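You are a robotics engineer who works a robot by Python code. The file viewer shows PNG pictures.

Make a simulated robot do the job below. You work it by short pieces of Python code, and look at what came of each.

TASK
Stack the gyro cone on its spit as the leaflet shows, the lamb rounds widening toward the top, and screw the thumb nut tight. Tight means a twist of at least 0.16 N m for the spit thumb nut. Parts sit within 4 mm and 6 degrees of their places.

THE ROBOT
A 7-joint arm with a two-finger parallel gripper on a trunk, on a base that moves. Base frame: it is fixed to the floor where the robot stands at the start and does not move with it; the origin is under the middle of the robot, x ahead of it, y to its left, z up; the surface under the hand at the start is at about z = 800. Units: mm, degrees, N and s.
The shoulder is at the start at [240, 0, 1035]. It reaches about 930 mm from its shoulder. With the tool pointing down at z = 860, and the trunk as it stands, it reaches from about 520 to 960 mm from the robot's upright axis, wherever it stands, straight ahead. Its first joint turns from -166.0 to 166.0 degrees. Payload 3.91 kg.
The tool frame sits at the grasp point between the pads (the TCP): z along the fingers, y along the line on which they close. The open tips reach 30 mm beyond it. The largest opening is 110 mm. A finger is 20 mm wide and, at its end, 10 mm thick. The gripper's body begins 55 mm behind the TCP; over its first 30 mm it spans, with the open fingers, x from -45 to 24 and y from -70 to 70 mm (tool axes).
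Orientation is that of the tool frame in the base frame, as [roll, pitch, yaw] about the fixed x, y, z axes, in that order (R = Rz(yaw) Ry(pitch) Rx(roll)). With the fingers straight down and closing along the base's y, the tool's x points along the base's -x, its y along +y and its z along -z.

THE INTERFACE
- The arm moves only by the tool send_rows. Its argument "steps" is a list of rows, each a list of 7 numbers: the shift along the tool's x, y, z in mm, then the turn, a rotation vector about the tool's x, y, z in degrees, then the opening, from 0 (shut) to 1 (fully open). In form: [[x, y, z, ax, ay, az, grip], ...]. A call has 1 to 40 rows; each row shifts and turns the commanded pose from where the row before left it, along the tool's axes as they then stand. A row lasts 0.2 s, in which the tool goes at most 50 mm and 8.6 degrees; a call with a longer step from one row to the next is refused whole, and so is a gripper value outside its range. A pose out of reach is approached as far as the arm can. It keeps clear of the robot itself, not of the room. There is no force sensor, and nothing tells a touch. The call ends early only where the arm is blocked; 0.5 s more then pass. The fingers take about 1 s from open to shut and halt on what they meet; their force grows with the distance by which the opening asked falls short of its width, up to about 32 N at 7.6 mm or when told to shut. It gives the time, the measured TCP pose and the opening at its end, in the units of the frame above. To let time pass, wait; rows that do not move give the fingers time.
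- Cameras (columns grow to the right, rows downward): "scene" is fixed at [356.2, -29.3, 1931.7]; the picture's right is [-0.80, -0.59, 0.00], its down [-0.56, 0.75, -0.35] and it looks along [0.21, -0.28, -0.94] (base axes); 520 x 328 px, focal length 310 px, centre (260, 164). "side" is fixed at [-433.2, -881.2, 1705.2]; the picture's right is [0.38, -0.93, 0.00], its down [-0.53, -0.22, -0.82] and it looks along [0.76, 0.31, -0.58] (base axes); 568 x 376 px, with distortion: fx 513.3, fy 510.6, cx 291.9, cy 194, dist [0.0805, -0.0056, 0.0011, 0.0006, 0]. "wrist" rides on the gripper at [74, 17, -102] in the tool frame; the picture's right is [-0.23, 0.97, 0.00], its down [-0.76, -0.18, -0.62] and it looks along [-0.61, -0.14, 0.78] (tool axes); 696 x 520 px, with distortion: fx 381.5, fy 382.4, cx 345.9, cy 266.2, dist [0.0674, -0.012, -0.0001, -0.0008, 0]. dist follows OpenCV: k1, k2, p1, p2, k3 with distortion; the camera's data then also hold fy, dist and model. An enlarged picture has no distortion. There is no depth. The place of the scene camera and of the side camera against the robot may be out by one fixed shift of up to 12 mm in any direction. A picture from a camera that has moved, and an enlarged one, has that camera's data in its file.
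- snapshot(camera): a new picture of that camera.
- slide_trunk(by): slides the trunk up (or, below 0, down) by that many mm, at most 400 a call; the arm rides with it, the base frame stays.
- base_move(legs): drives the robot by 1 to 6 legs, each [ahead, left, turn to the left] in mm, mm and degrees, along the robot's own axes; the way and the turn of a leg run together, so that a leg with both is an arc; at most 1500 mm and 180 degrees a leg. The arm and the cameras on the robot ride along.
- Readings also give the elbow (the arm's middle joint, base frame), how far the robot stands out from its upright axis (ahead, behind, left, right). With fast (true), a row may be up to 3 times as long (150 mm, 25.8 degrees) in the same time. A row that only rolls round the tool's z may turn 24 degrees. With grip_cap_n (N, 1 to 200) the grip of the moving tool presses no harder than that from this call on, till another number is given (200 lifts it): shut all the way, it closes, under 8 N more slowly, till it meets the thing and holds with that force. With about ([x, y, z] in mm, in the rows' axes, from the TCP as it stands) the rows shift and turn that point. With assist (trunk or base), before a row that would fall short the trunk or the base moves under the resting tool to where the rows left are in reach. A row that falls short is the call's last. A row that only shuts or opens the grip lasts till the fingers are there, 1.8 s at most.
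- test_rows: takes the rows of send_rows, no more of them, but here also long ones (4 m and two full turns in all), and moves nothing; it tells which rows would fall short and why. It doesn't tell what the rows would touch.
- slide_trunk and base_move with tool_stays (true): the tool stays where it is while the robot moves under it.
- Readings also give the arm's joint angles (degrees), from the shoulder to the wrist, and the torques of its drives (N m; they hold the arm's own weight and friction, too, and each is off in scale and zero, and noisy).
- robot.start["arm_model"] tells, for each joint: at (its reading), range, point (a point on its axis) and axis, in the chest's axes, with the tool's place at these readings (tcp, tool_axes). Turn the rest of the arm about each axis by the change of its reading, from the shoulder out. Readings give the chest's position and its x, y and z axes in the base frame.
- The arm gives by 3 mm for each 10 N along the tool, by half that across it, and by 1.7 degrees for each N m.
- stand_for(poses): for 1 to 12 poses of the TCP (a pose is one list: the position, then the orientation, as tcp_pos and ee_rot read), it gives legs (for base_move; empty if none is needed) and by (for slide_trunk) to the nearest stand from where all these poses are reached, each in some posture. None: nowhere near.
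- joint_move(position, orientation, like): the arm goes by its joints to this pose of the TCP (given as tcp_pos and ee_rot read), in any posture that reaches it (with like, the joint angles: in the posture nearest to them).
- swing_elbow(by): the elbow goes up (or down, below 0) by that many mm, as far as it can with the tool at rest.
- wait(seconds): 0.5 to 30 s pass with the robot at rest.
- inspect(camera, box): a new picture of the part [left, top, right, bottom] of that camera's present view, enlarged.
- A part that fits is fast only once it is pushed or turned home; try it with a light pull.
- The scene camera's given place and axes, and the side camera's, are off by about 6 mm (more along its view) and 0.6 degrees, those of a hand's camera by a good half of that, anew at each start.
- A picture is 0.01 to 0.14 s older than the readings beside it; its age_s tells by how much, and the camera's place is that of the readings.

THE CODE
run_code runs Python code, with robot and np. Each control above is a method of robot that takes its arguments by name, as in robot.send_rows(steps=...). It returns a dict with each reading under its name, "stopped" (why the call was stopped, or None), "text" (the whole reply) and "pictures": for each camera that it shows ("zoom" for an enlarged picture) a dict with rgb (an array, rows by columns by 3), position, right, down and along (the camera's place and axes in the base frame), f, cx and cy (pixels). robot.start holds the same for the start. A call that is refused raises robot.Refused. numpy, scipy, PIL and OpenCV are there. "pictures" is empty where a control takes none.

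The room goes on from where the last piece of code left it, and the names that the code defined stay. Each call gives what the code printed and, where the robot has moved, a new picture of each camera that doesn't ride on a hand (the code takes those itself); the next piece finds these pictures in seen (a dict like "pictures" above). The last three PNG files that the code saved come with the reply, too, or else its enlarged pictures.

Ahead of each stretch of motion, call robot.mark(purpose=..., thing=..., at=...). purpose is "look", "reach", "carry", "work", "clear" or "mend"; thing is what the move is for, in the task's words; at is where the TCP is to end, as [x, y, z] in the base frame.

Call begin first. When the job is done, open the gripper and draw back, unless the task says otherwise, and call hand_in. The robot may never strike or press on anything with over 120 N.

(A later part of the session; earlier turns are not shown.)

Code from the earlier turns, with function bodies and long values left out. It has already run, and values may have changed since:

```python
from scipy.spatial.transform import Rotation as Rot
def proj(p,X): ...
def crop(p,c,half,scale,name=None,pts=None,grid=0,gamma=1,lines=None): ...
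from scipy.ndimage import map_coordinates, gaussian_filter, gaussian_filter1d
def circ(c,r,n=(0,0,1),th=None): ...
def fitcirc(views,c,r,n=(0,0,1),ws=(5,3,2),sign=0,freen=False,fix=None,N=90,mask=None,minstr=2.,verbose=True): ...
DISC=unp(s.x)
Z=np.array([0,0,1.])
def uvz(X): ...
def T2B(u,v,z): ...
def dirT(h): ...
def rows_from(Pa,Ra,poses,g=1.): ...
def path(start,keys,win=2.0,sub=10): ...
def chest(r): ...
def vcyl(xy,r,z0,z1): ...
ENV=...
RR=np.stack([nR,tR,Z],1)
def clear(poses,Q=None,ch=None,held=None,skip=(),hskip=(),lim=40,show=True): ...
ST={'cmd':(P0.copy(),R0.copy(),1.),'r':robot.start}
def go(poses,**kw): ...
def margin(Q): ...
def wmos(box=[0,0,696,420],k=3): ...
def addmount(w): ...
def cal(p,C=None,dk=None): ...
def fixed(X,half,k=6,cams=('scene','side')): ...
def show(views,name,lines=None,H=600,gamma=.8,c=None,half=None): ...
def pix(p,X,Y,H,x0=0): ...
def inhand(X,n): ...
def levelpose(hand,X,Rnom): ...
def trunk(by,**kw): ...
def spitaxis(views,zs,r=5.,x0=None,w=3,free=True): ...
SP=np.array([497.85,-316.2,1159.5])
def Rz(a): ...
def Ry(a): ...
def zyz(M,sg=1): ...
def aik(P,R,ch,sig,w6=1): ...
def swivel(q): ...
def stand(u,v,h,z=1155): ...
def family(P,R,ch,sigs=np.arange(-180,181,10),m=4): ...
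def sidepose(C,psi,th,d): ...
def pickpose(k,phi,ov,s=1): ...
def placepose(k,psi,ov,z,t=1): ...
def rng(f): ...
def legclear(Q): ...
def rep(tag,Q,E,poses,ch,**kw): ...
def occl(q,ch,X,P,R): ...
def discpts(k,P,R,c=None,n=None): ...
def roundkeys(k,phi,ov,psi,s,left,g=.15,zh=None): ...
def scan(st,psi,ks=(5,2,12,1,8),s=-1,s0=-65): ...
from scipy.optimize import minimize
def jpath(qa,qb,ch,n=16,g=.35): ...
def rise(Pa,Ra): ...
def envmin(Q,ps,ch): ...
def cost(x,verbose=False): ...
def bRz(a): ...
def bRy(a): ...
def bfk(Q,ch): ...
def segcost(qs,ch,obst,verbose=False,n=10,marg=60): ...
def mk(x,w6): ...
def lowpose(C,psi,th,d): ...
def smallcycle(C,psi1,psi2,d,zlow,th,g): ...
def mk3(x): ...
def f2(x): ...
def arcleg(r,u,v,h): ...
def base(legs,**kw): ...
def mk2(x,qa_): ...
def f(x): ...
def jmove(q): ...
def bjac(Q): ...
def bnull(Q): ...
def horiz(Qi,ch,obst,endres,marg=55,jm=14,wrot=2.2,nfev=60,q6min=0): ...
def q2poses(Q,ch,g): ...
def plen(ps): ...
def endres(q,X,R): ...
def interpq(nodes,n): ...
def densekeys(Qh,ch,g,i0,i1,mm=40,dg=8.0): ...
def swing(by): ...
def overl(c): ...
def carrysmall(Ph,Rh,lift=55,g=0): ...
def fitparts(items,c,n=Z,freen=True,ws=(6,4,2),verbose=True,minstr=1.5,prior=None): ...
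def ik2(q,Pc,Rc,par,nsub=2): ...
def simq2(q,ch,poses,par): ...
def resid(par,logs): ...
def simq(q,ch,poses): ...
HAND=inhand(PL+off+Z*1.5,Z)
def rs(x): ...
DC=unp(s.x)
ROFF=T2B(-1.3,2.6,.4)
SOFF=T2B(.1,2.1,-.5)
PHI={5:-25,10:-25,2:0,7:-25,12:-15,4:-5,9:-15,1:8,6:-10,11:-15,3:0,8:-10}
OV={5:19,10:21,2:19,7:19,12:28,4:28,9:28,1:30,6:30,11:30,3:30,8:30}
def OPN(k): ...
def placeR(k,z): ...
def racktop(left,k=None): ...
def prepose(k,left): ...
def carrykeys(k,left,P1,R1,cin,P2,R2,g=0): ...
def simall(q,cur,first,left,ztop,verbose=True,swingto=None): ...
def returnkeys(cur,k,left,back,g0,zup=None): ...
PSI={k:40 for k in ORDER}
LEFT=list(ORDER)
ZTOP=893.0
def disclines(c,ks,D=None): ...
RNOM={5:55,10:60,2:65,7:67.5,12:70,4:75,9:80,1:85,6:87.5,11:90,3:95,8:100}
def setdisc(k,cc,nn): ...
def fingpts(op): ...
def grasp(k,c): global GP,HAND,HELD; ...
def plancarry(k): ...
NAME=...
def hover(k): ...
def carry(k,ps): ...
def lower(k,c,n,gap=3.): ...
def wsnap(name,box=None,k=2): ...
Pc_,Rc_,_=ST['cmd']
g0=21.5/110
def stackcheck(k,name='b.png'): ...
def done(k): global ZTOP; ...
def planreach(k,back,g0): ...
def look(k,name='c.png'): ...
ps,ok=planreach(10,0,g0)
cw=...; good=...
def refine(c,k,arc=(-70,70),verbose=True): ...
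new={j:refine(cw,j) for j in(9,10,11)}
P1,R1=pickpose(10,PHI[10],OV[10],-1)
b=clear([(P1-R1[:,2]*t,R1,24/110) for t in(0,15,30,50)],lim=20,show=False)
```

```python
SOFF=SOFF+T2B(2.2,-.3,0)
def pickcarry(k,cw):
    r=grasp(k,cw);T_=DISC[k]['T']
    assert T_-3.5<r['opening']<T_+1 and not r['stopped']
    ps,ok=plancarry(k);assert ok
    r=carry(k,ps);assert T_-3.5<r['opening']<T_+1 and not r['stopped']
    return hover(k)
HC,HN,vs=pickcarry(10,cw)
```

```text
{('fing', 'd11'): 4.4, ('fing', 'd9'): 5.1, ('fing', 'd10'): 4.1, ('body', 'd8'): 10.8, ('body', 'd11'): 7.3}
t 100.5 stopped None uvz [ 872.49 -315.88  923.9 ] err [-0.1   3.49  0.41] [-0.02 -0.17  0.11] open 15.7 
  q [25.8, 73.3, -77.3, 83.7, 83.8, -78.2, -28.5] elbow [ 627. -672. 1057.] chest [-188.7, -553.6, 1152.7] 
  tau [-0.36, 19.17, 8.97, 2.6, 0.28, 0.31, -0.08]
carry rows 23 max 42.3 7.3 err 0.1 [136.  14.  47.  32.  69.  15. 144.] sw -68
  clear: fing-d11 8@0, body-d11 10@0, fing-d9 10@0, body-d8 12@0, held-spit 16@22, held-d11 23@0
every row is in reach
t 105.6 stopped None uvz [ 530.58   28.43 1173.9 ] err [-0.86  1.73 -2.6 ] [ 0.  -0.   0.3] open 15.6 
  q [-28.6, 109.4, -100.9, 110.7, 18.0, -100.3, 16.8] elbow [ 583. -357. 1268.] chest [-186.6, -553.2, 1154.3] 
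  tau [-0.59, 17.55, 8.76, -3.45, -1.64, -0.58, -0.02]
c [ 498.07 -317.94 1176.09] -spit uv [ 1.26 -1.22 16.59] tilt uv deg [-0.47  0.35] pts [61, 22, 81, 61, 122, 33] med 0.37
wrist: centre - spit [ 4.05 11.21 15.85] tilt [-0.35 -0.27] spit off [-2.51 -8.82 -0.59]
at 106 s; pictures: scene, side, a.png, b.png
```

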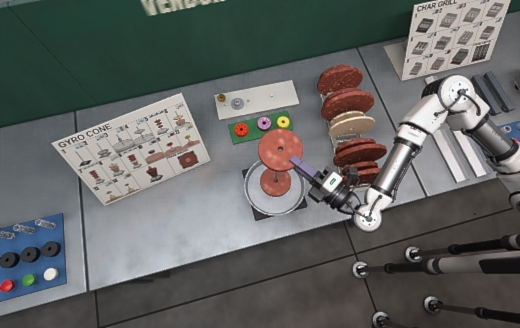

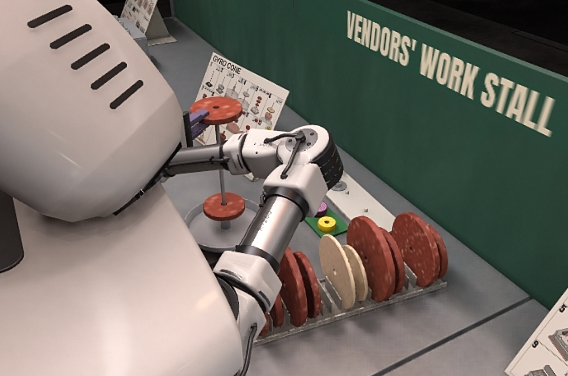

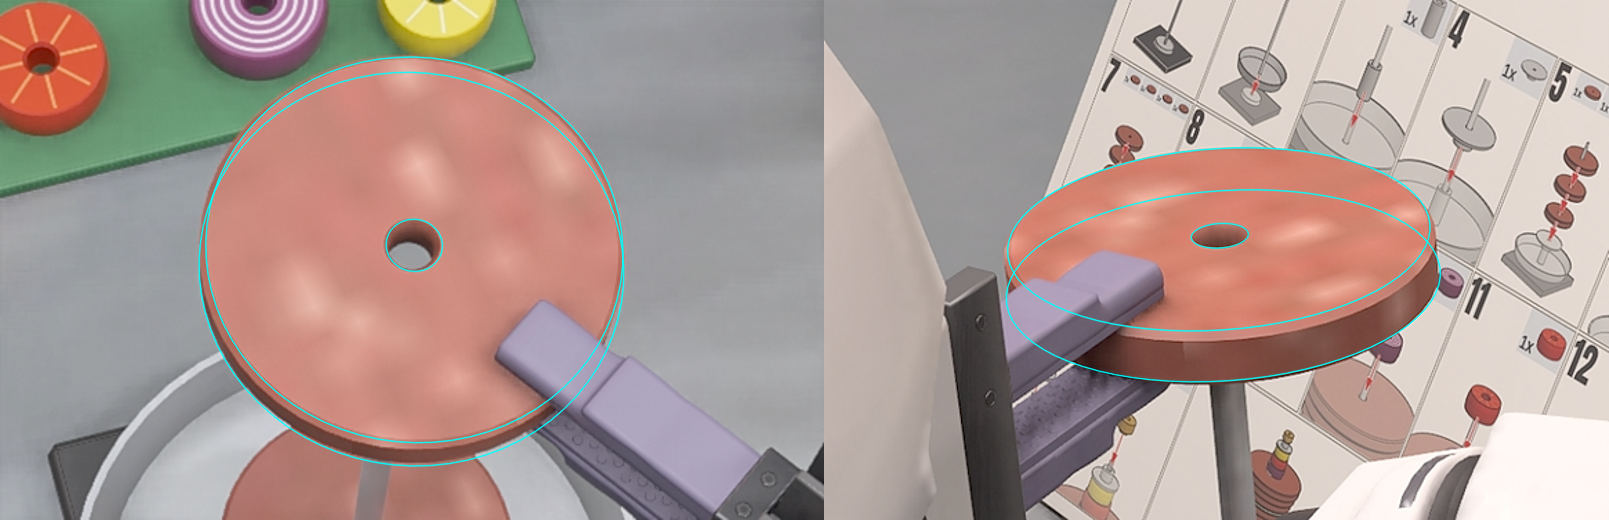

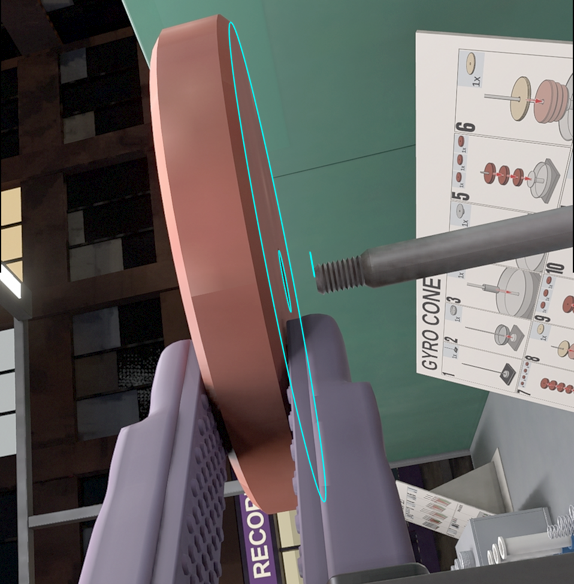

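```python
def hover(k):
    d=DISC[k];P,R,_=ST['cmd'];X=P+R@HAND[0]-SOFF;R_=RNOM[k];T_=d['T']
    vs=fixed(X,R_+8)
    h,rh,_,_=fitcirc(vs,X+Z*T_/2,7.8,ws=(9,5,3,2),fix={'r':7.8},minstr=2,verbose=False)
    c,n=fitparts([(vs[0],'circ',7.8,T_/2,'all'),(vs[0],'circ',R_-.2,T_/2-2,'far'),(vs[1],'circ',7.8,T_/2,'all'),(vs[1],'circ',R_-2.2,T_/2,'all'),(vs[1],'circ',R_-.2,-T_/2+2,'near')],h-Z*T_/2,ws=(5,3,2,1.5),minstr=1)
    print('hole only',uvz(h-Z*T_/2-SP))
    show(vs,'a.png',[circ(c+n*T_/2,7.8,n),circ(c+n*(T_/2-2),R_-.2,n)],H=400,gamma=.65);wsnap('b.png')
    return c,n,vs
def RELG(k): return (DISC[k]['T']+6.5)/110
def lower(k,c,n,gap=4.):
    d=DISC[k];Pc_,Rc_,_=ST['cmd'];dd=(SP-c)*[1,1,0];zt=ZTOP+RELG(k)*55+10+gap
    zf=c[2]+(Rc_[:,2]*[1,1,0]@n)*(RNOM[k]-OV[k])
    dz=(zf-zt)*.996;thr=c[2]+d['T']/2-(SP[2]-15)
    ps=path(ST['cmd'],[(Pc_+dd-Z*4,Rc_,0,3.5,5),(Pc_+dd-Z*thr,Rc_,0,12,5),(Pc_+dd-Z*(dz-12),Rc_,0,32,5),(Pc_+dd-Z*dz,Rc_,0,8,5)],win=1.5)
    ch=chest(ST['r']);Q,E=simq(ST['r']['joint angles'],ch,ps);print('lower',len(ps),'dz %.1f'%dz,'err %.1f'%E.max(),margin(Q).round(0));b=clear([(p[0],p[1],RELG(k)) for p in ps],Q,ch,lim=35,skip=('spit','sleeve'))
    assert E.max()<1 and min([v[0] for a,v in b.items() if a[1]!='stack']+[99])>8
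    return go(ps),c+dd-Z*dz
r,Xl=lower(10,HC,HN);wsnap('a.png',[170,0,520,300]);
```

```text
lower 14 dz 240.7 err 0.0 [125.  14.  22.  36. 146.  12. 136.]
  clear: fing-stack 6@13, body-tray 26@13
t 108.6 stopped None uvz [530.52  30.43 932.6 ] err [ 0.34  2.51 -3.16] [ 0.  -0.   0.3] open 15.6 
  q [-37.1, 89.3, -122.5, 100.3, 0.8, -102.9, 32.7] elbow [ 570. -309. 1125.] chest [-187.3, -553.0, 1149.9] 
  tau [-0.16, 19.39, 8.31, -1.18, -1.41, -0.93, -0.01]
at 109 s; pictures: scene, side, a.png
```

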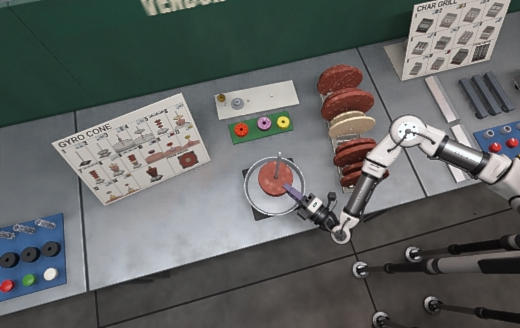

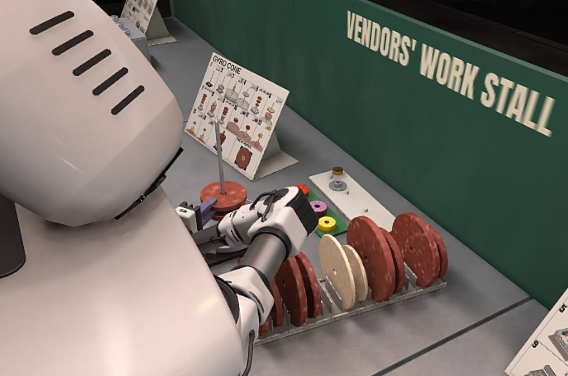

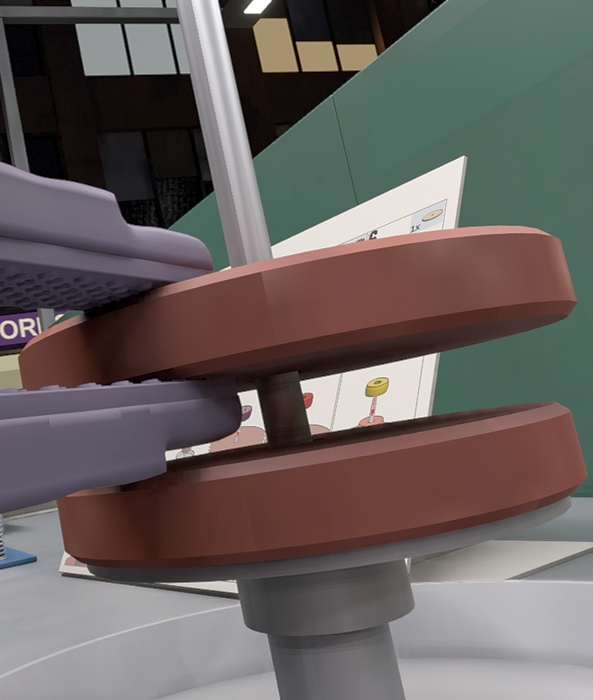

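```python
def look(k,name='c.png'):
    w=wmos([120,0,600,340],3);addmount(w);c=cal(w);js=[j for j in LEFT if abs(j-k)<=1]
    new={j:refine(c,j) for j in js};good=all(np.linalg.norm(new[j][0]-DISC[j]['c'])<3.5 for j in js)
    if good:
        for j in js: setdisc(j,*new[j])
    h,w_=c['rgb'].shape[:2];crop(c,(w_//2,h//2),(w_//2,h//2),.7,name,lines=disclines(c,js),gamma=.7);return c,good
def stackcheck(k,name='b.png'):
    d=DISC[k];R_=RNOM[k];T_=d['T'];X=np.r_[SP[:2],ZTOP-T_/2];vs=fixed(X,R_+12)
    c,n=fitparts([(vs[0],'circ',R_-.2,T_/2-2,'far'),(vs[0],'circ',R_-2.2,T_/2,'all'),(vs[0],'circ',7.8,T_/2,(-120,120)),(vs[1],'circ',R_-2.2,T_/2,'all'),(vs[1],'circ',7.8,T_/2,'near'),(vs[1],'circ',R_-.2,-T_/2+2,'near')],X+dirT(PSI[k]+180)*1.5,ws=(7,4,2,1.5),minstr=1)
    print('top %.1f expected %.1f'%(c[2]+T_/2,ZTOP));show(vs,name,[circ(c+n*T_/2,R_-2.2,n),circ(c+n*T_/2,7.8,n)],H=420,gamma=.7);PLACED[k]=(c,n);return c,n
PLACED={}
def release_next(k,kn):
    global cw,good
    g0=RELG(k);Pc_,Rc_,_=ST['cmd'];done(k)
    keys=returnkeys(ST['cmd'],kn,LEFT,OV[k]+20,g0);keys[0]=keys[0][:3]+(11,8)
    ps=path((Pc_,Rc_,g0),keys,win=2.5);ch=chest(ST['r']);Q,E=simq(ST['r']['joint angles'],ch,ps);rows=rows_from(Pc_,Rc_,ps);a=np.array(rows)
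    print('reach rows',len(ps),'max %.1f %.1f'%(np.linalg.norm(a[:,:3],axis=1).max(),np.linalg.norm(a[:,3:6],axis=1).max()),'err %.1f'%E.max(),margin(Q).round(0),'sw',int(swivel(Q[-1])))
    i0=next(i for i,p in enumerate(ps) if (Pc_-p[0])@Rc_[:,2]>OV[k]+10);print('rise while still under the round %.1f'%(ps[i0-1][0][2]-Pc_[2]));b=clear(ps[i0:],Q[i0:],ch,lim=28);t=robot.test_rows(steps=rows)['text'];print(t)
    assert t=='every row is in reach' and min([v[0] for v in b.values()]+[99])>6
    robot.mark(purpose='clear',thing=NAME[k],at=keys[0][0].round(0).tolist());go([(Pc_,Rc_,g0)])
    robot.mark(purpose='reach',thing=NAME[kn],at=pickpose(kn,PHI[kn],OV[kn],-1)[0].round(0).tolist());r=go(ps);assert not r['stopped']
    stackcheck(k);cw,good=look(kn)
release_next(10,2)
```

```text
reach rows 21 max 36.3 7.3 err 0.1 [126.  19.  25.  25.  64.   6. 137.] sw -95
rise while still under the round 0.1
  clear: fing-d3 15@16, fing-stack 15@0
every row is in reach
t 109.6 stopped None uvz [530.57  30.85 933.1 ] err [ 0.39  2.93 -2.66] [-0.08 -0.06 -0.1 ] open 22.8 
  q [-37.7, 89.3, -122.9, 99.7, 1.5, -103.2, 33.3] elbow [ 565. -308. 1129.] chest [-187.4, -552.9, 1152.7] 
  tau [-0.14, 18.78, 7.91, -0.96, -1.07, -0.79, -0.04]
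t 114.1 stopped None uvz [ 561.39 -248.18 1029.9 ] err [ 0.65  1.35 -3.28] [-0.1  -0.   -0.27] open 24.4 
  q [12.3, 93.1, -78.8, 122.3, 99.6, -97.4, 28.0] elbow [ 659. -595. 1182.] chest [-187.9, -553.5, 1155.0] 
  tau [0.21, 14.52, 8.11, -1.09, -0.04, -0.02, -0.07]
c [ 497.58 -317.02  917.12] -spit uv [   0.3    -0.81 -242.38] tilt uv deg [0.29 0.4 ] pts [7, 123, 40, 126, 27, 51] med 0.26
top 925.1 expected 925.0
2 score [np.float64(2.14), np.float64(1.75), np.float64(1.7)] shift along/across/z [-0.5   0.97  0.43] dn deg [-0.41 -0.47] top shift 0.03
1 score [np.float64(1.56), np.float64(1.14), np.float64(1.05)] shift along/across/z [-0.07  0.34 -0.01] dn deg [-0.07 -0.59] top shift 0.80
3 score [np.float64(1.63), np.float64(1.02), np.float64(0.97)] shift along/across/z [-0.25  1.21  0.22] dn deg [-0.28  0.25] top shift -0.67
at 114 s; pictures: scene, side, b.png, c.png
```

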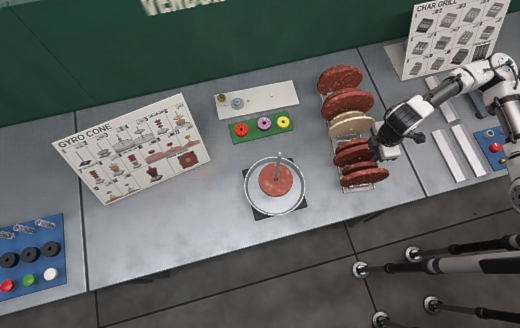

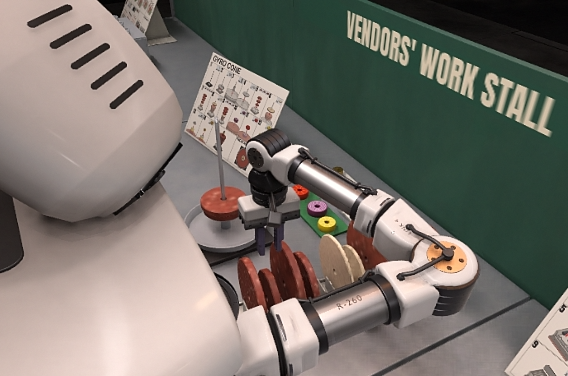

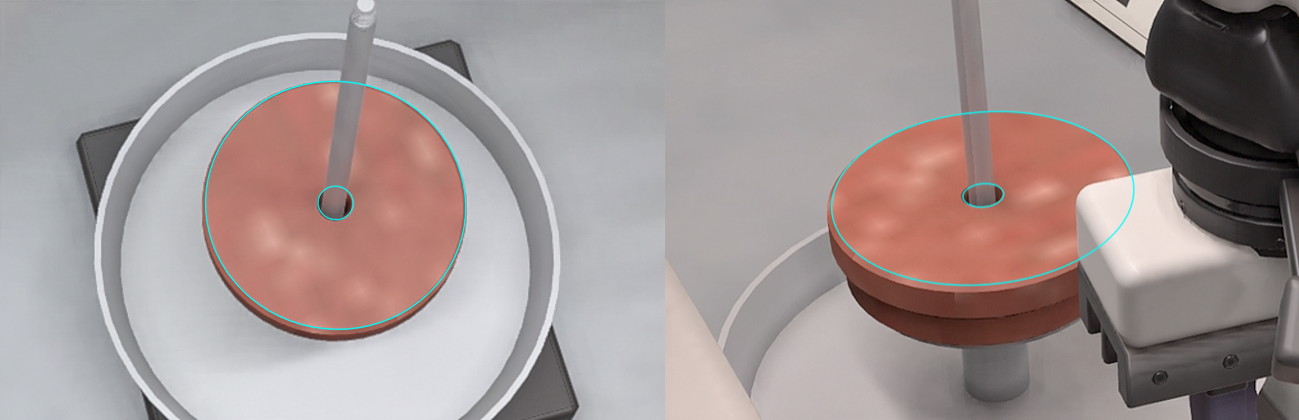

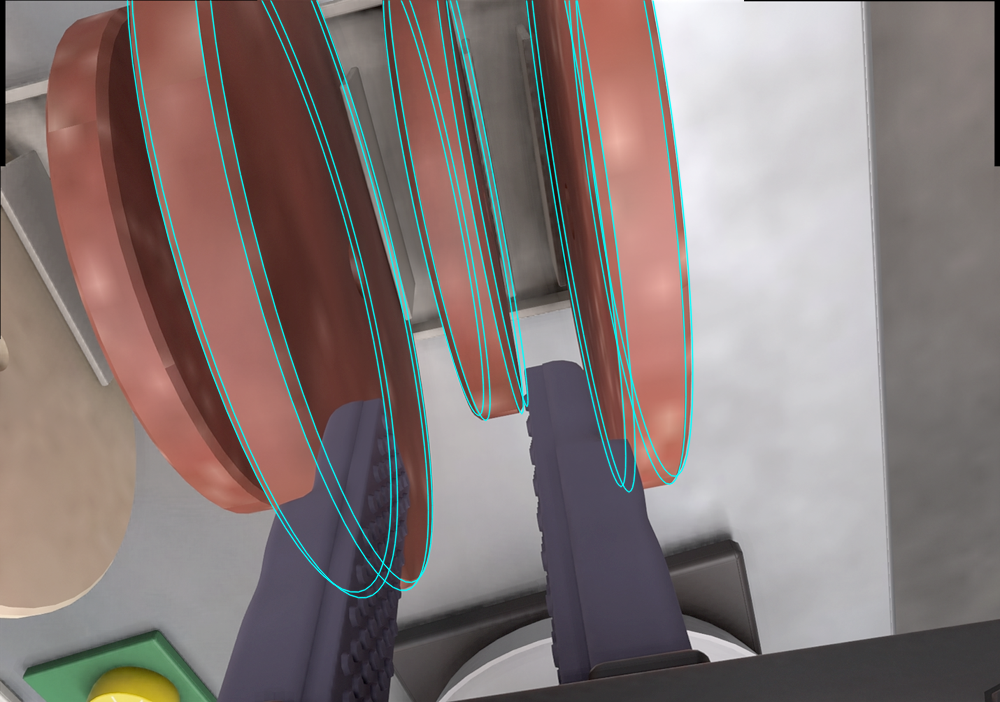

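```python
import inspect as _i
HC,HN,vs=pickcarry(2,cw)
print(uvz(HC-SP),HN, ST['r']['opening'])
```

```text
{('fing', 'd3'): 2.9, ('fing', 'd1'): 5.6, ('fing', 'd2'): 4.1, ('body', 'd3'): 5.8}
t 116.7 stopped None uvz [ 559.81 -249.57  943.2 ] err [ 0.37  0.43 -1.61] [-0.04 -0.28 -0.36] open 15.8 
  q [13.2, 87.8, -89.6, 124.0, 89.6, -90.9, 28.2] elbow [ 656. -600. 1140.] chest [-187.1, -552.6, 1154.0] 
  tau [-0.14, 14.35, 8.13, -0.13, 0.12, -0.11, -0.03]
carry rows 23 max 41.0 7.4 err 0.0 [137.   9.  48.  23.  52.   8. 144.] sw -68
  clear: fing-d3 7@0, fing-d1 10@1, body-d3 11@0, held-spit 16@22, held-d1 21@5, held-d3 23@2
every row is in reach
t 121.7 stopped None uvz [ 527.06   22.42 1175.6 ] err [-0.1   1.81 -0.9 ] [-0.02 -0.14  0.  ] open 15.7 
  q [-27.4, 110.4, -101.0, 113.0, 18.1, -99.5, 17.5] elbow [ 585. -365. 1274.] chest [-187.9, -553.7, 1155.1] 
  tau [-0.36, 17.82, 9.06, -3.02, -1.71, -0.77, -0.09]
c [ 501.12 -315.01 1175.35] -spit uv [ 1.82  2.97 15.85] tilt uv deg [-0.46  0.37] pts [61, 32, 61, 122, 27] med 0.22
hole only [ 1.94  2.96 15.84]
[ 1.82  2.97 15.85] [-0.    0.01  1.  ] 15.7
at 122 s; pictures: scene, side, a.png, b.png
```

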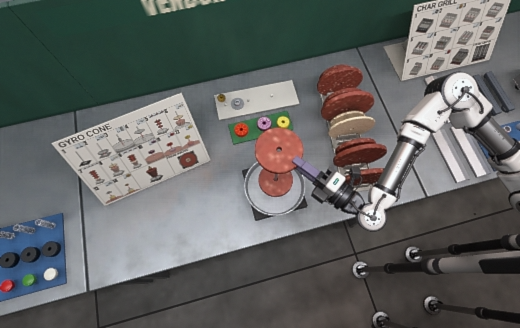

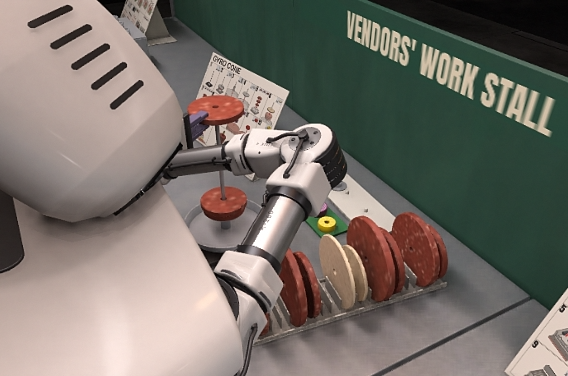

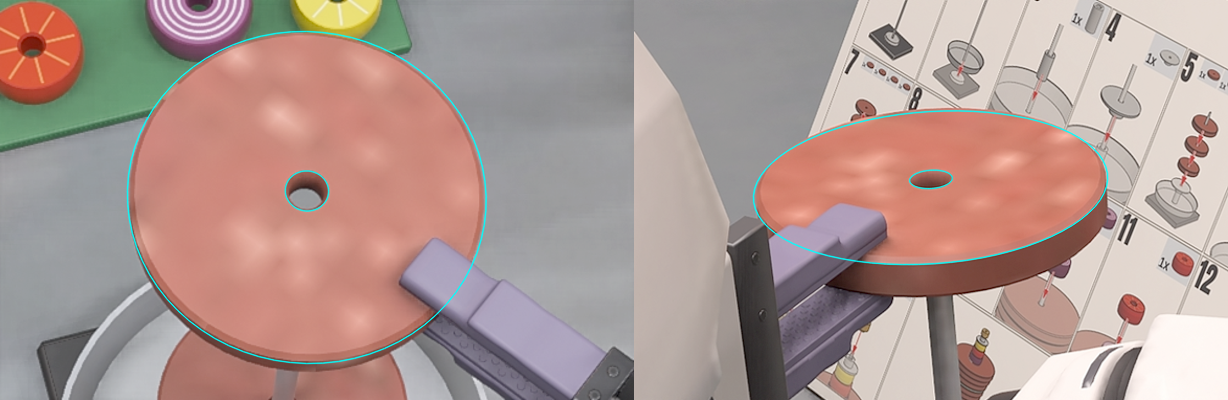

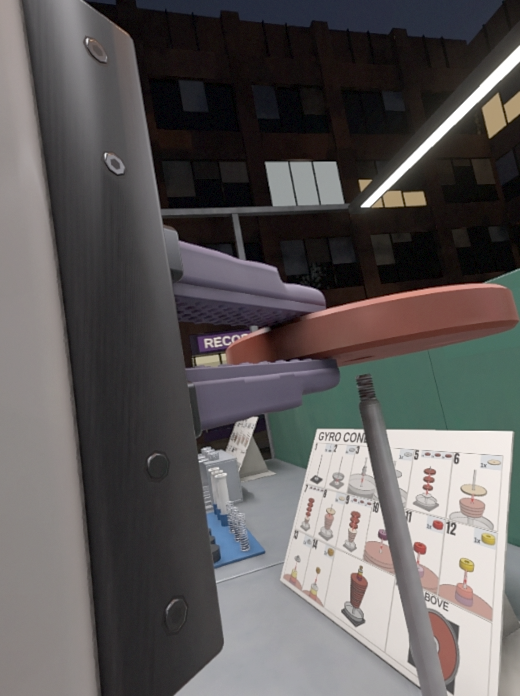

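```python
r,Xl=lower(2,HC,HN); wsnap('a.png',[170,0,520,300])
```

```text
lower 13 dz 224.1 err 0.0 [128.  14.  24.  33. 146.  12. 138.]
  clear: fing-stack 6@12
t 124.7 stopped None uvz [524.12  19.05 950.5 ] err [-1.23  1.42 -1.93] [-0.08 -0.06  0.  ] open 15.7 
  q [-35.4, 90.5, -122.2, 104.3, 0.0, -103.5, 32.0] elbow [ 576. -318. 1142.] chest [-187.3, -553.0, 1158.9] 
  tau [-0.33, 18.46, 8.06, -1.26, -1.48, -0.96, -0.05]
at 125 s; pictures: scene, side, a.png
```

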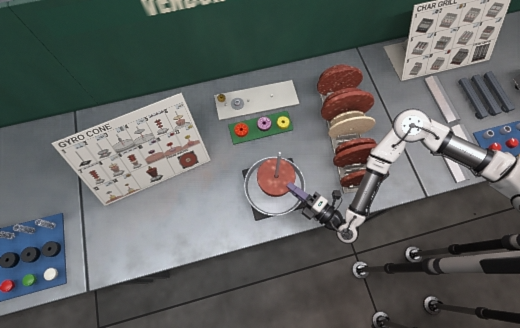

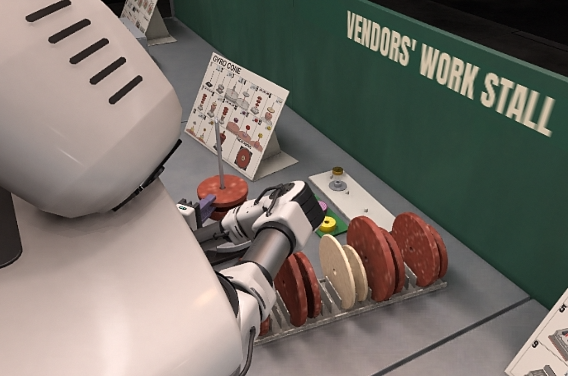

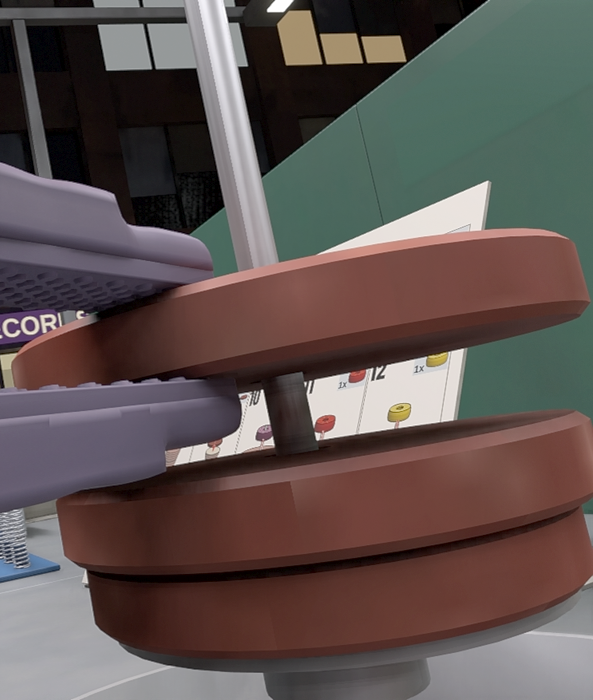

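```python
release_next(2,7); print(good)
```

```text
reach rows 21 max 41.2 7.5 err 0.1 [125.  26.  25.  15.  70.   6. 140.] sw -105
rise while still under the round 0.0
  clear: fing-stack 12@0, fing-d8 18@17
every row is in reach
t 125.5 stopped None uvz [525.2  18.5 952.8] err [-0.15  0.87  0.37] [-0.08 -0.06 -0.1 ] open 22.7 
  q [-35.3, 90.5, -122.1, 104.3, 0.1, -103.4, 31.9] elbow [ 575. -317. 1146.] chest [-187.4, -553.1, 1158.9] 
  tau [-0.74, 18.34, 7.65, -1.02, -1.26, -0.89, -0.05]
t 130.2 stopped None uvz [ 748.27 -345.57 1022.8 ] err [-1.25  0.28 -0.53] [ 0.08 -0.2   0.09] open 16.4 
  q [36.8, 75.0, -70.7, 112.2, 87.8, -88.7, -10.7] elbow [ 601. -734. 1073.] chest [-187.7, -553.4, 1153.5] 
  tau [0.02, 16.3, 8.39, 0.91, 0.05, 0.35, 0.02]
c [ 497.58 -315.68  932.48] -spit uv [  -0.53    0.24 -227.02] tilt uv deg [0.18 0.42] pts [41, 115, 20, 136, 27, 61] med 0.34
top 940.5 expected 941.0
7 score [np.float64(1.93), np.float64(1.68), np.float64(1.52)] shift along/across/z [-0.88  0.25 -0.25] dn deg [-0.43  0.51] top shift -1.47
6 score [np.float64(1.88), np.float64(1.14), np.float64(0.98)] shift along/across/z [-0.58 -0.05 -0.31] dn deg [-0.25  0.14] top shift -0.79
8 score [np.float64(1.59), np.float64(1.57), np.float64(1.23)] shift along/across/z [-1.67 -0.16 -0.72] dn deg [0.07 0.09] top shift -1.82
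True
at 130 s; pictures: scene, side, b.png, c.png
```

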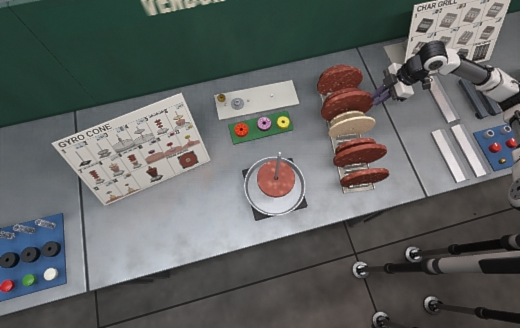

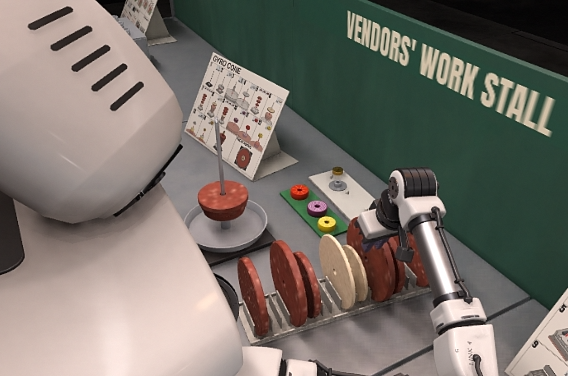

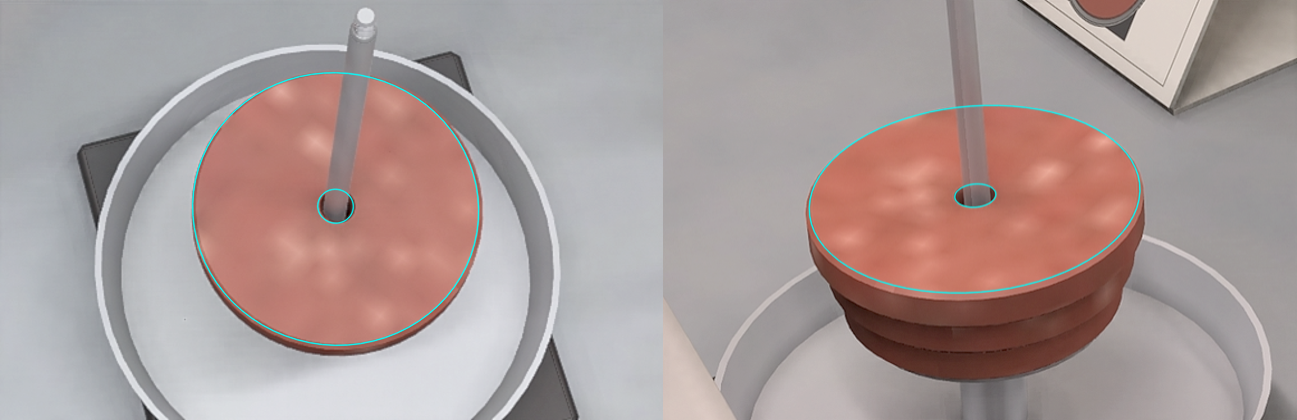

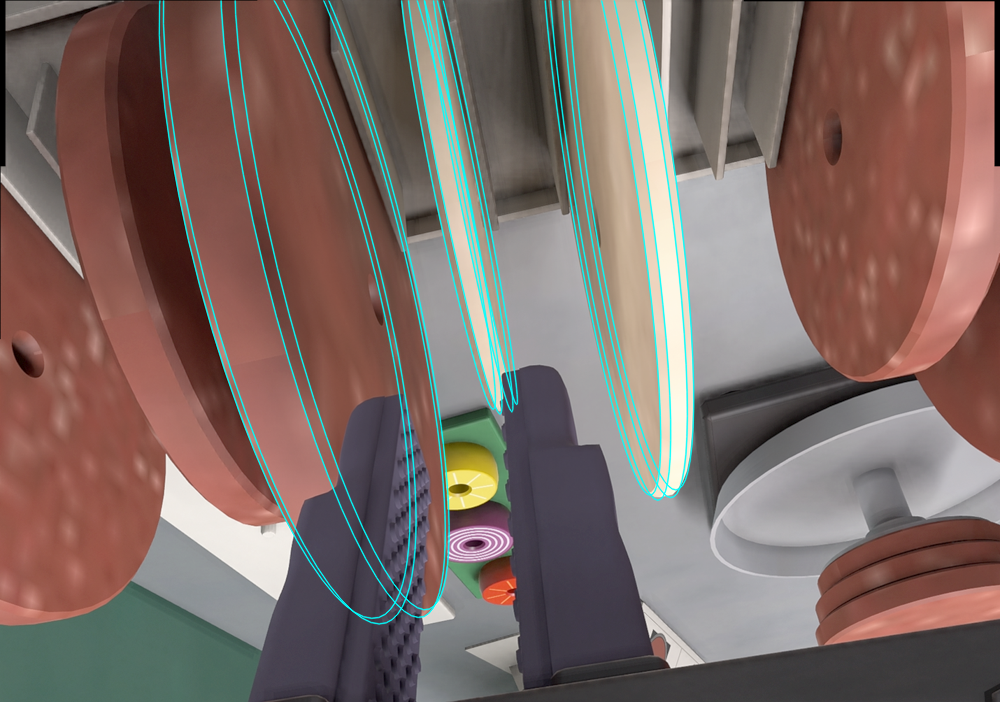

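```python
HC,HN,vs=pickcarry(7,cw)
print(uvz(HC-SP),HN, ST['r']['opening'])
```

```text
{('fing', 'd8'): 8.8, ('fing', 'd7'): 4.1, ('body', 'd8'): 5.7}
t 133.3 stopped None uvz [ 752.   -307.28  939.7 ] err [-0.64 -0.07  0.11] [-0.22 -0.11  0.01] open 7.6 
  q [34.0, 69.1, -79.6, 110.2, 77.6, -81.8, -10.5] elbow [ 599. -712. 1035.] chest [-188.6, -553.7, 1156.4] 
  tau [0.08, 15.17, 8.29, 1.73, 0.11, 0.34, -0.03]
carry rows 22 max 41.8 7.6 err 0.1 [130.  14.  47.  24.  70.  19. 155.] sw -68
  clear: body-d8 9@0, fing-d8 12@0, held-spit 16@21, fing-d6 21@0
every row is in reach
t 138.1 stopped None uvz [ 527.46   16.47 1172.7 ] err [-0.29  2.29  0.2 ] [-0.21  0.09  0.2 ] open 7.6 
  q [-23.7, 108.2, -98.7, 116.4, 15.0, -96.2, 15.6] elbow [ 600. -383. 1261.] chest [-188.4, -553.5, 1153.9] 
  tau [-0.18, 16.31, 9.27, -2.25, -1.28, -0.52, -0.06]
c [ 497.97 -314.96 1172.18] -spit uv [-0.68  1.05 12.68] tilt uv deg [0.3 0.6] pts [54, 69, 61, 127, 34] med 0.35
hole only [-0.42  0.6  12.85]
[-0.68  1.05 12.68] [0.01 0.   1.  ] 7.6
at 138 s; pictures: scene, side, a.png, b.png
```

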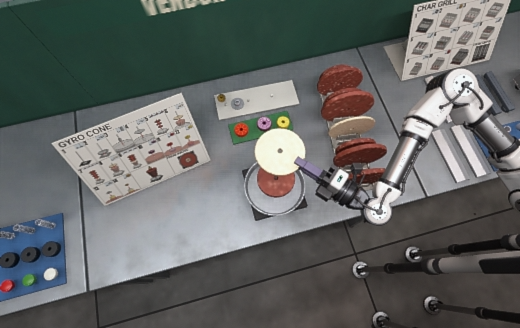

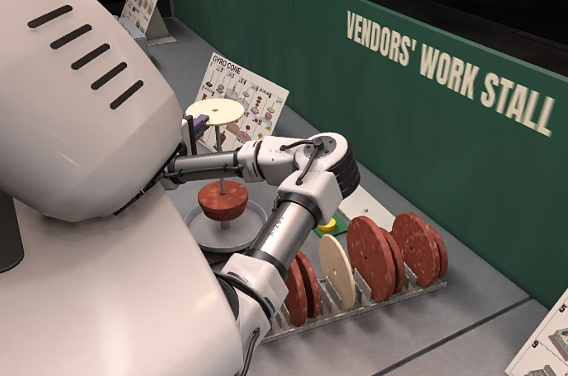

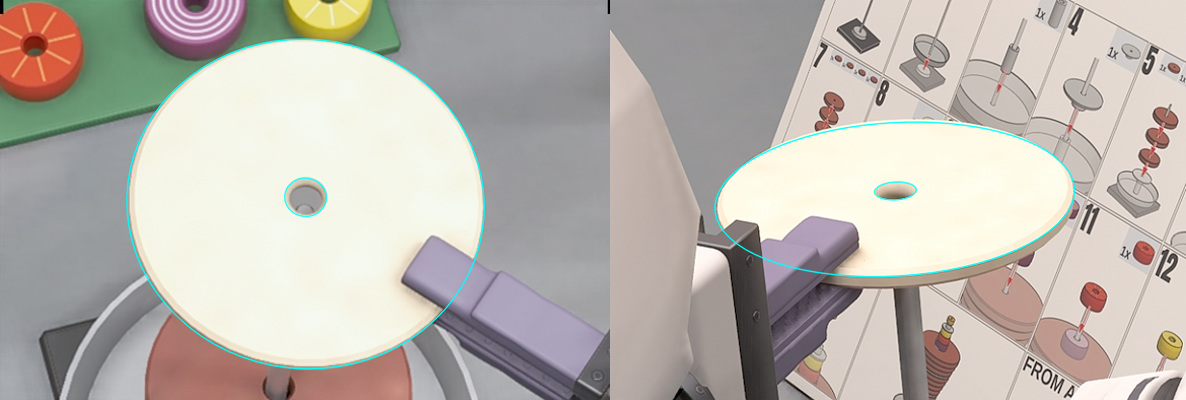

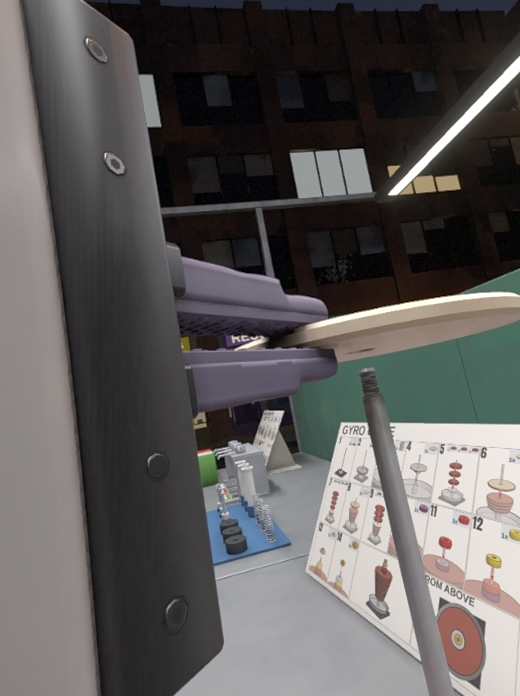

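```python
r,Xl=lower(7,HC,HN); wsnap('a.png',[170,0,520,300])
```

```text
lower 12 dz 209.6 err 0.0 [133.  16.  27.  30. 149.  15. 142.]
  clear: fing-stack 5@11, body-d1 34@11
t 141.0 stopped None uvz [527.6   15.18 961.9 ] err [-0.83  2.04 -0.98] [ 0.18 -0.37  0.1 ] open 7.6 
  q [-31.3, 91.2, -120.7, 108.1, -3.9, -99.8, 29.8] elbow [ 591. -338. 1143.] chest [-187.1, -553.5, 1153.0] 
  tau [0.24, 18.37, 8.47, -0.29, -1.17, -0.74, -0.1]
at 141 s; pictures: scene, side, a.png
```

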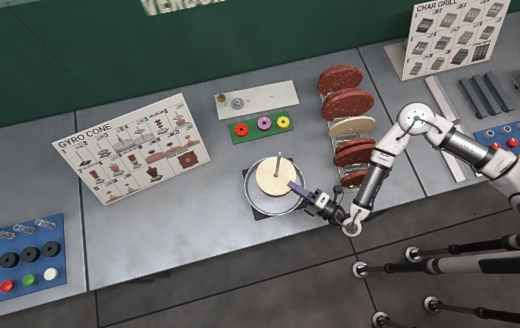

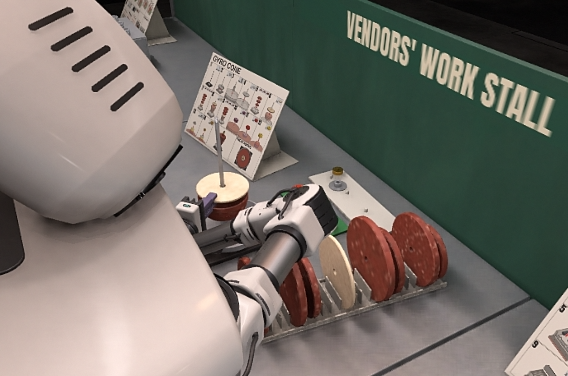

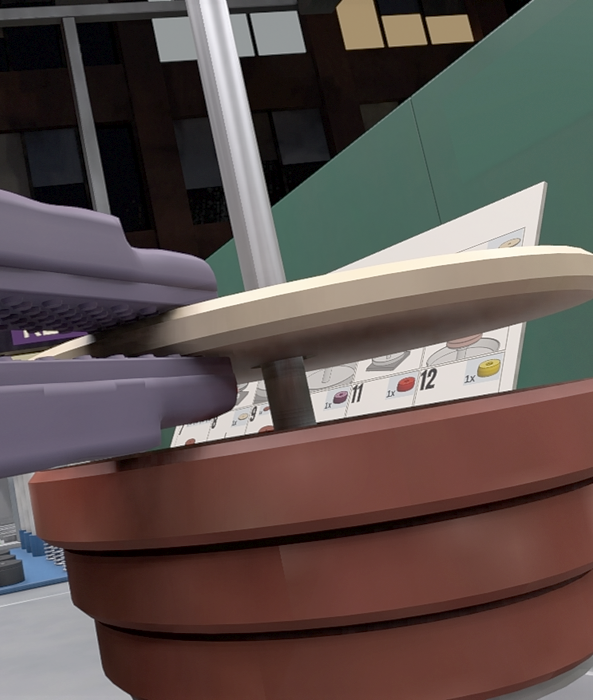

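```python
release_next(7,12); print(good)
```

```text
reach rows 25 max 42.1 7.1 err 0.1 [133.  29.  26.  21.  72.  10. 132.] sw -103
rise while still under the round 0.0
  clear: fing-stack 9@0, fing-d11 17@21
every row is in reach
t 141.8 stopped None uvz [527.6   15.18 962.  ] err [-0.83  2.04 -0.88] [ 0.12 -0.29  0.1 ] open 14.7 
  q [-31.3, 91.2, -120.7, 108.1, -3.8, -99.8, 29.8] elbow [ 591. -338. 1143.] chest [-187.1, -553.5, 1153.0] 
  tau [-0.19, 17.57, 7.5, -0.43, -1.2, -0.82, -0.09]
t 147.2 stopped None uvz [ 950.29 -341.04 1016.7 ] err [-1.58 -1.27  0.24] [-0.12 -0.18  0.28] open 24.7 
  q [13.6, 86.9, -73.6, 57.5, 87.9, -90.5, -40.0] elbow [ 657. -602. 1143.] chest [-188.7, -553.2, 1156.3] 
  tau [-0.48, 23.08, 7.31, 1.34, 0.19, 0.18, -0.06]
c [ 497.06 -316.43  944.74] -spit uv [  -0.48   -0.67 -214.76] tilt uv deg [0.19 0.28] pts [64, 93, 40, 137, 27, 65] med 0.41
top 948.7 expected 949.0
12 score [np.float64(2.17), np.float64(2.17), np.float64(1.47)] shift along/across/z [-1.47  0.19 -0.09] dn deg [-0.3  -0.07] top shift -1.38
11 score [np.float64(1.46), np.float64(1.14), np.float64(0.97)] shift along/across/z [ 0.72  0.23 -0.24] dn deg [ 0.49 -0.01] top shift 0.72
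True
at 147 s; pictures: scene, side, b.png, c.png
```

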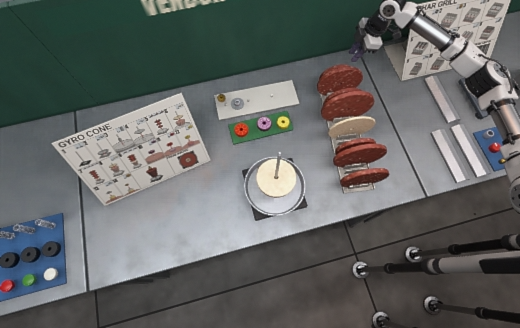

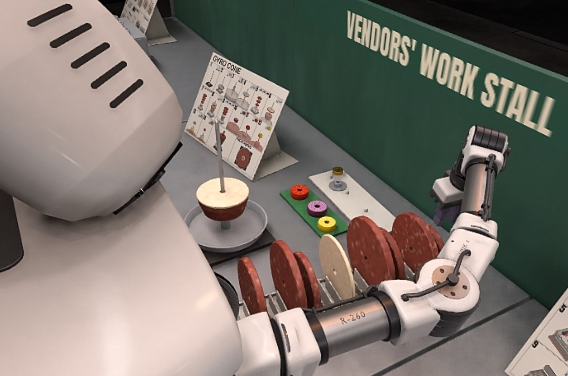

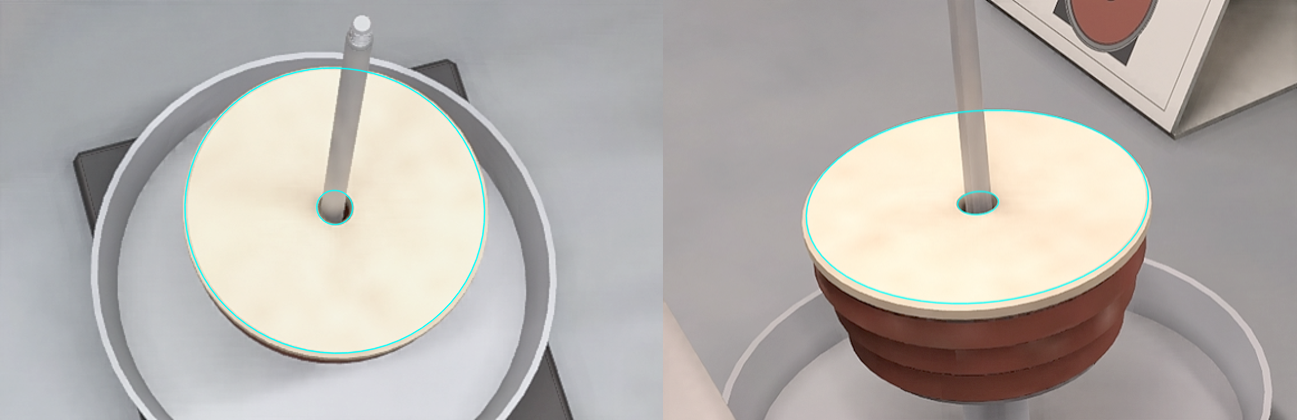

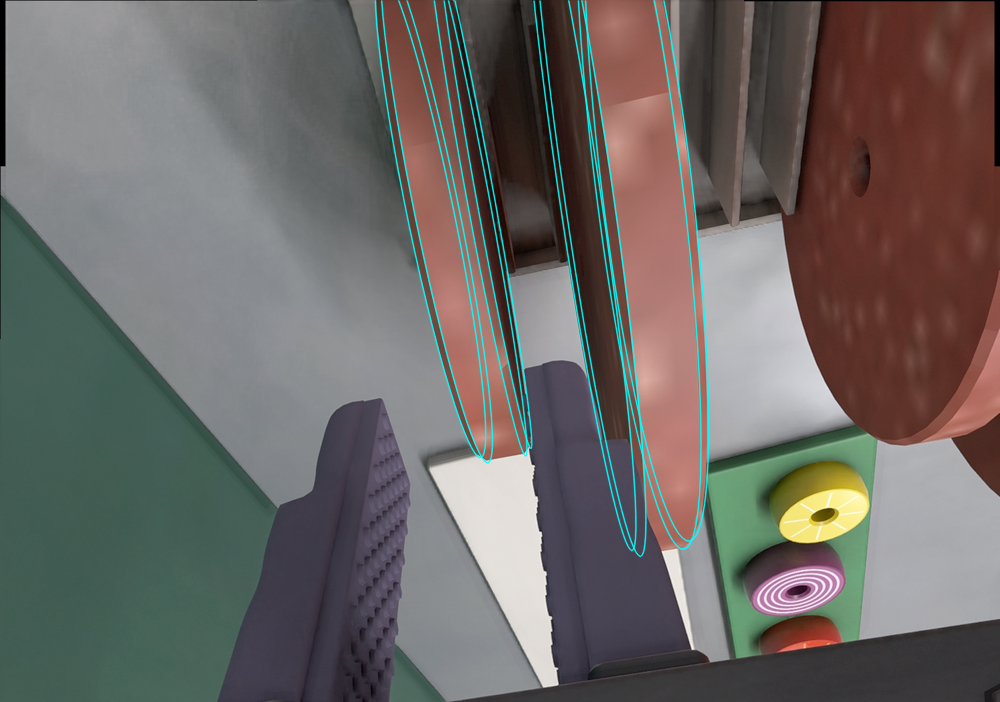

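```python
HC,HN,vs=pickcarry(12,cw)
print(uvz(HC-SP),HN, ST['r']['opening'])
```

```text
{('fing', 'd11'): 4.8, ('fing', 'd12'): 4.1}
t 149.6 stopped None uvz [ 953.19 -319.03  940.8 ] err [-1.37 -0.06 -0.09] [-0.13 -0.25 -0.02] open 15.9 
  q [11.0, 81.3, -76.5, 55.1, 84.6, -84.4, -40.5] elbow [ 651. -587. 1114.] chest [-187.6, -553.8, 1156.5] 
  tau [-0.22, 23.07, 7.0, 1.57, 0.25, 0.09, -0.03]
carry rows 24 max 42.5 7.3 err 0.1 [140.  14.  48.  31.  73.  17. 131.] sw -69
  clear: fing-d11 10@2, held-spit 16@23, body-d11 22@0
every row is in reach
t 155.5 stopped None uvz [ 531.81   19.69 1175.2 ] err [-1.69  0.68 -1.3 ] [ 0.14 -0.01  0.2 ] open 15.6 
  q [-23.3, 106.7, -98.0, 115.3, 13.4, -95.4, 14.2] elbow [ 601. -382. 1258.] chest [-187.4, -553.7, 1156.4] 
  tau [0.39, 17.66, 9.71, -2.72, -1.69, -0.48, -0.11]
c [ 498.69 -315.86 1174.55] -spit uv [ 0.45  0.79 15.05] tilt uv deg [0.18 0.28] pts [61, 53, 61, 127, 27] med 0.32
hole only [ 0.66  0.78 15.05]
[ 0.45  0.79 15.05] [0.01 0.   1.  ] 15.6
at 156 s; pictures: scene, side, a.png, b.png
```

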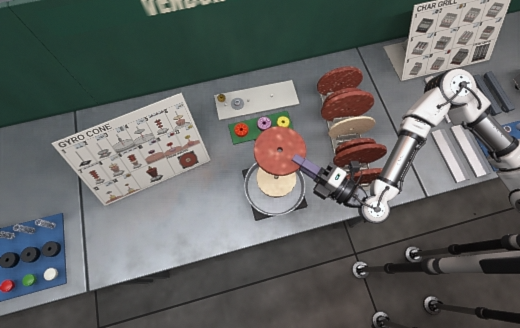

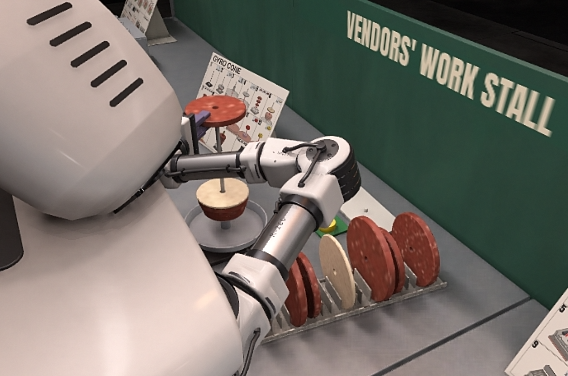

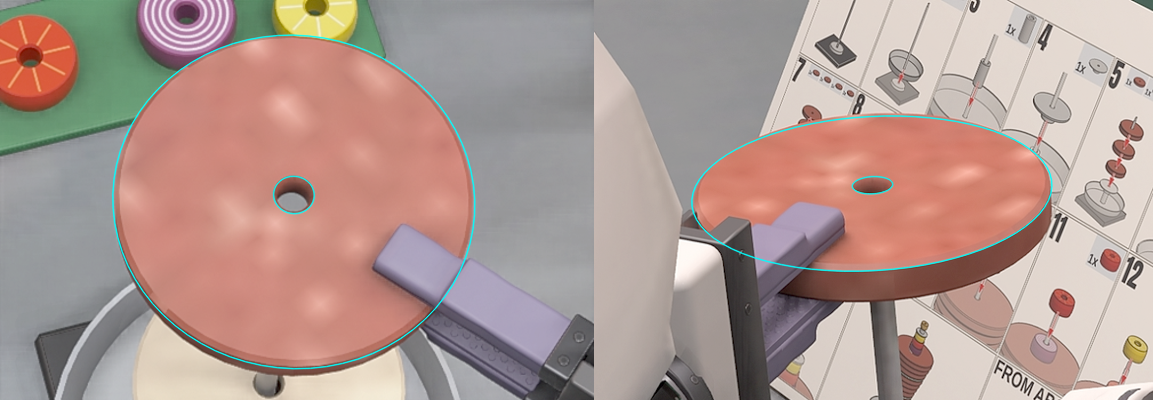

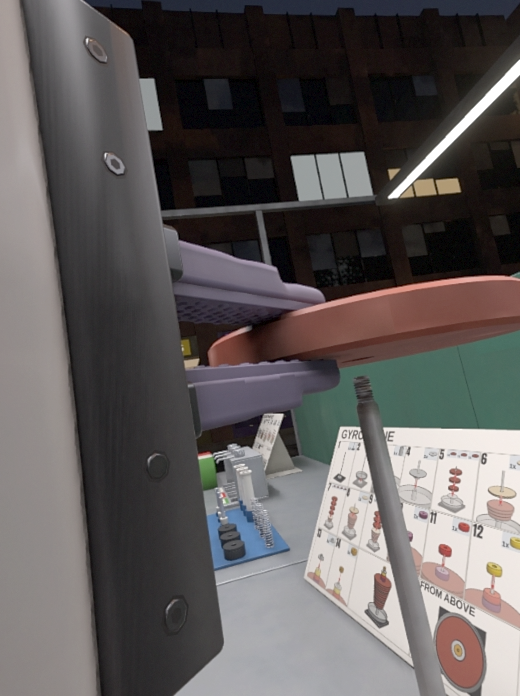

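```python
print(OV,PHI,PSI)
r,Xl=lower(12,HC,HN,gap=5.); wsnap('a.png',[170,0,520,300])
```

```text
{5: 18, 10: 21, 2: 19, 7: 18, 12: 28, 4: 28, 9: 28, 1: 30, 6: 30, 11: 30, 3: 30, 8: 30} {5: -25, 10: -25, 2: 0, 7: -25, 12: -15, 4: -5, 9: -15, 1: 8, 6: -10, 11: -15, 3: 0, 8: -10} {5: 33, 10: 34, 2: 36, 7: 40, 12: 40, 4: 40, 9: 40, 1: 40, 6: 40, 11: 40, 3: 40, 8: 40}
lower 12 dz 198.7 err 0.0 [134.  17.  29.  31. 150.  16. 145.]
  clear: fing-stack 4@11
t 158.3 stopped None uvz [533.56  18.78 976.2 ] err [ 0.51  0.57 -1.56] [-0.  -0.   0.2] open 15.6 
  q [-29.9, 92.3, -118.5, 108.8, -3.0, -98.5, 28.0] elbow [ 595. -343. 1147.] chest [-188.2, -552.7, 1150.7] 
  tau [1.86, 18.43, 7.94, -1.45, -1.22, -1.42, -0.02]
at 158 s; pictures: scene, side, a.png
```

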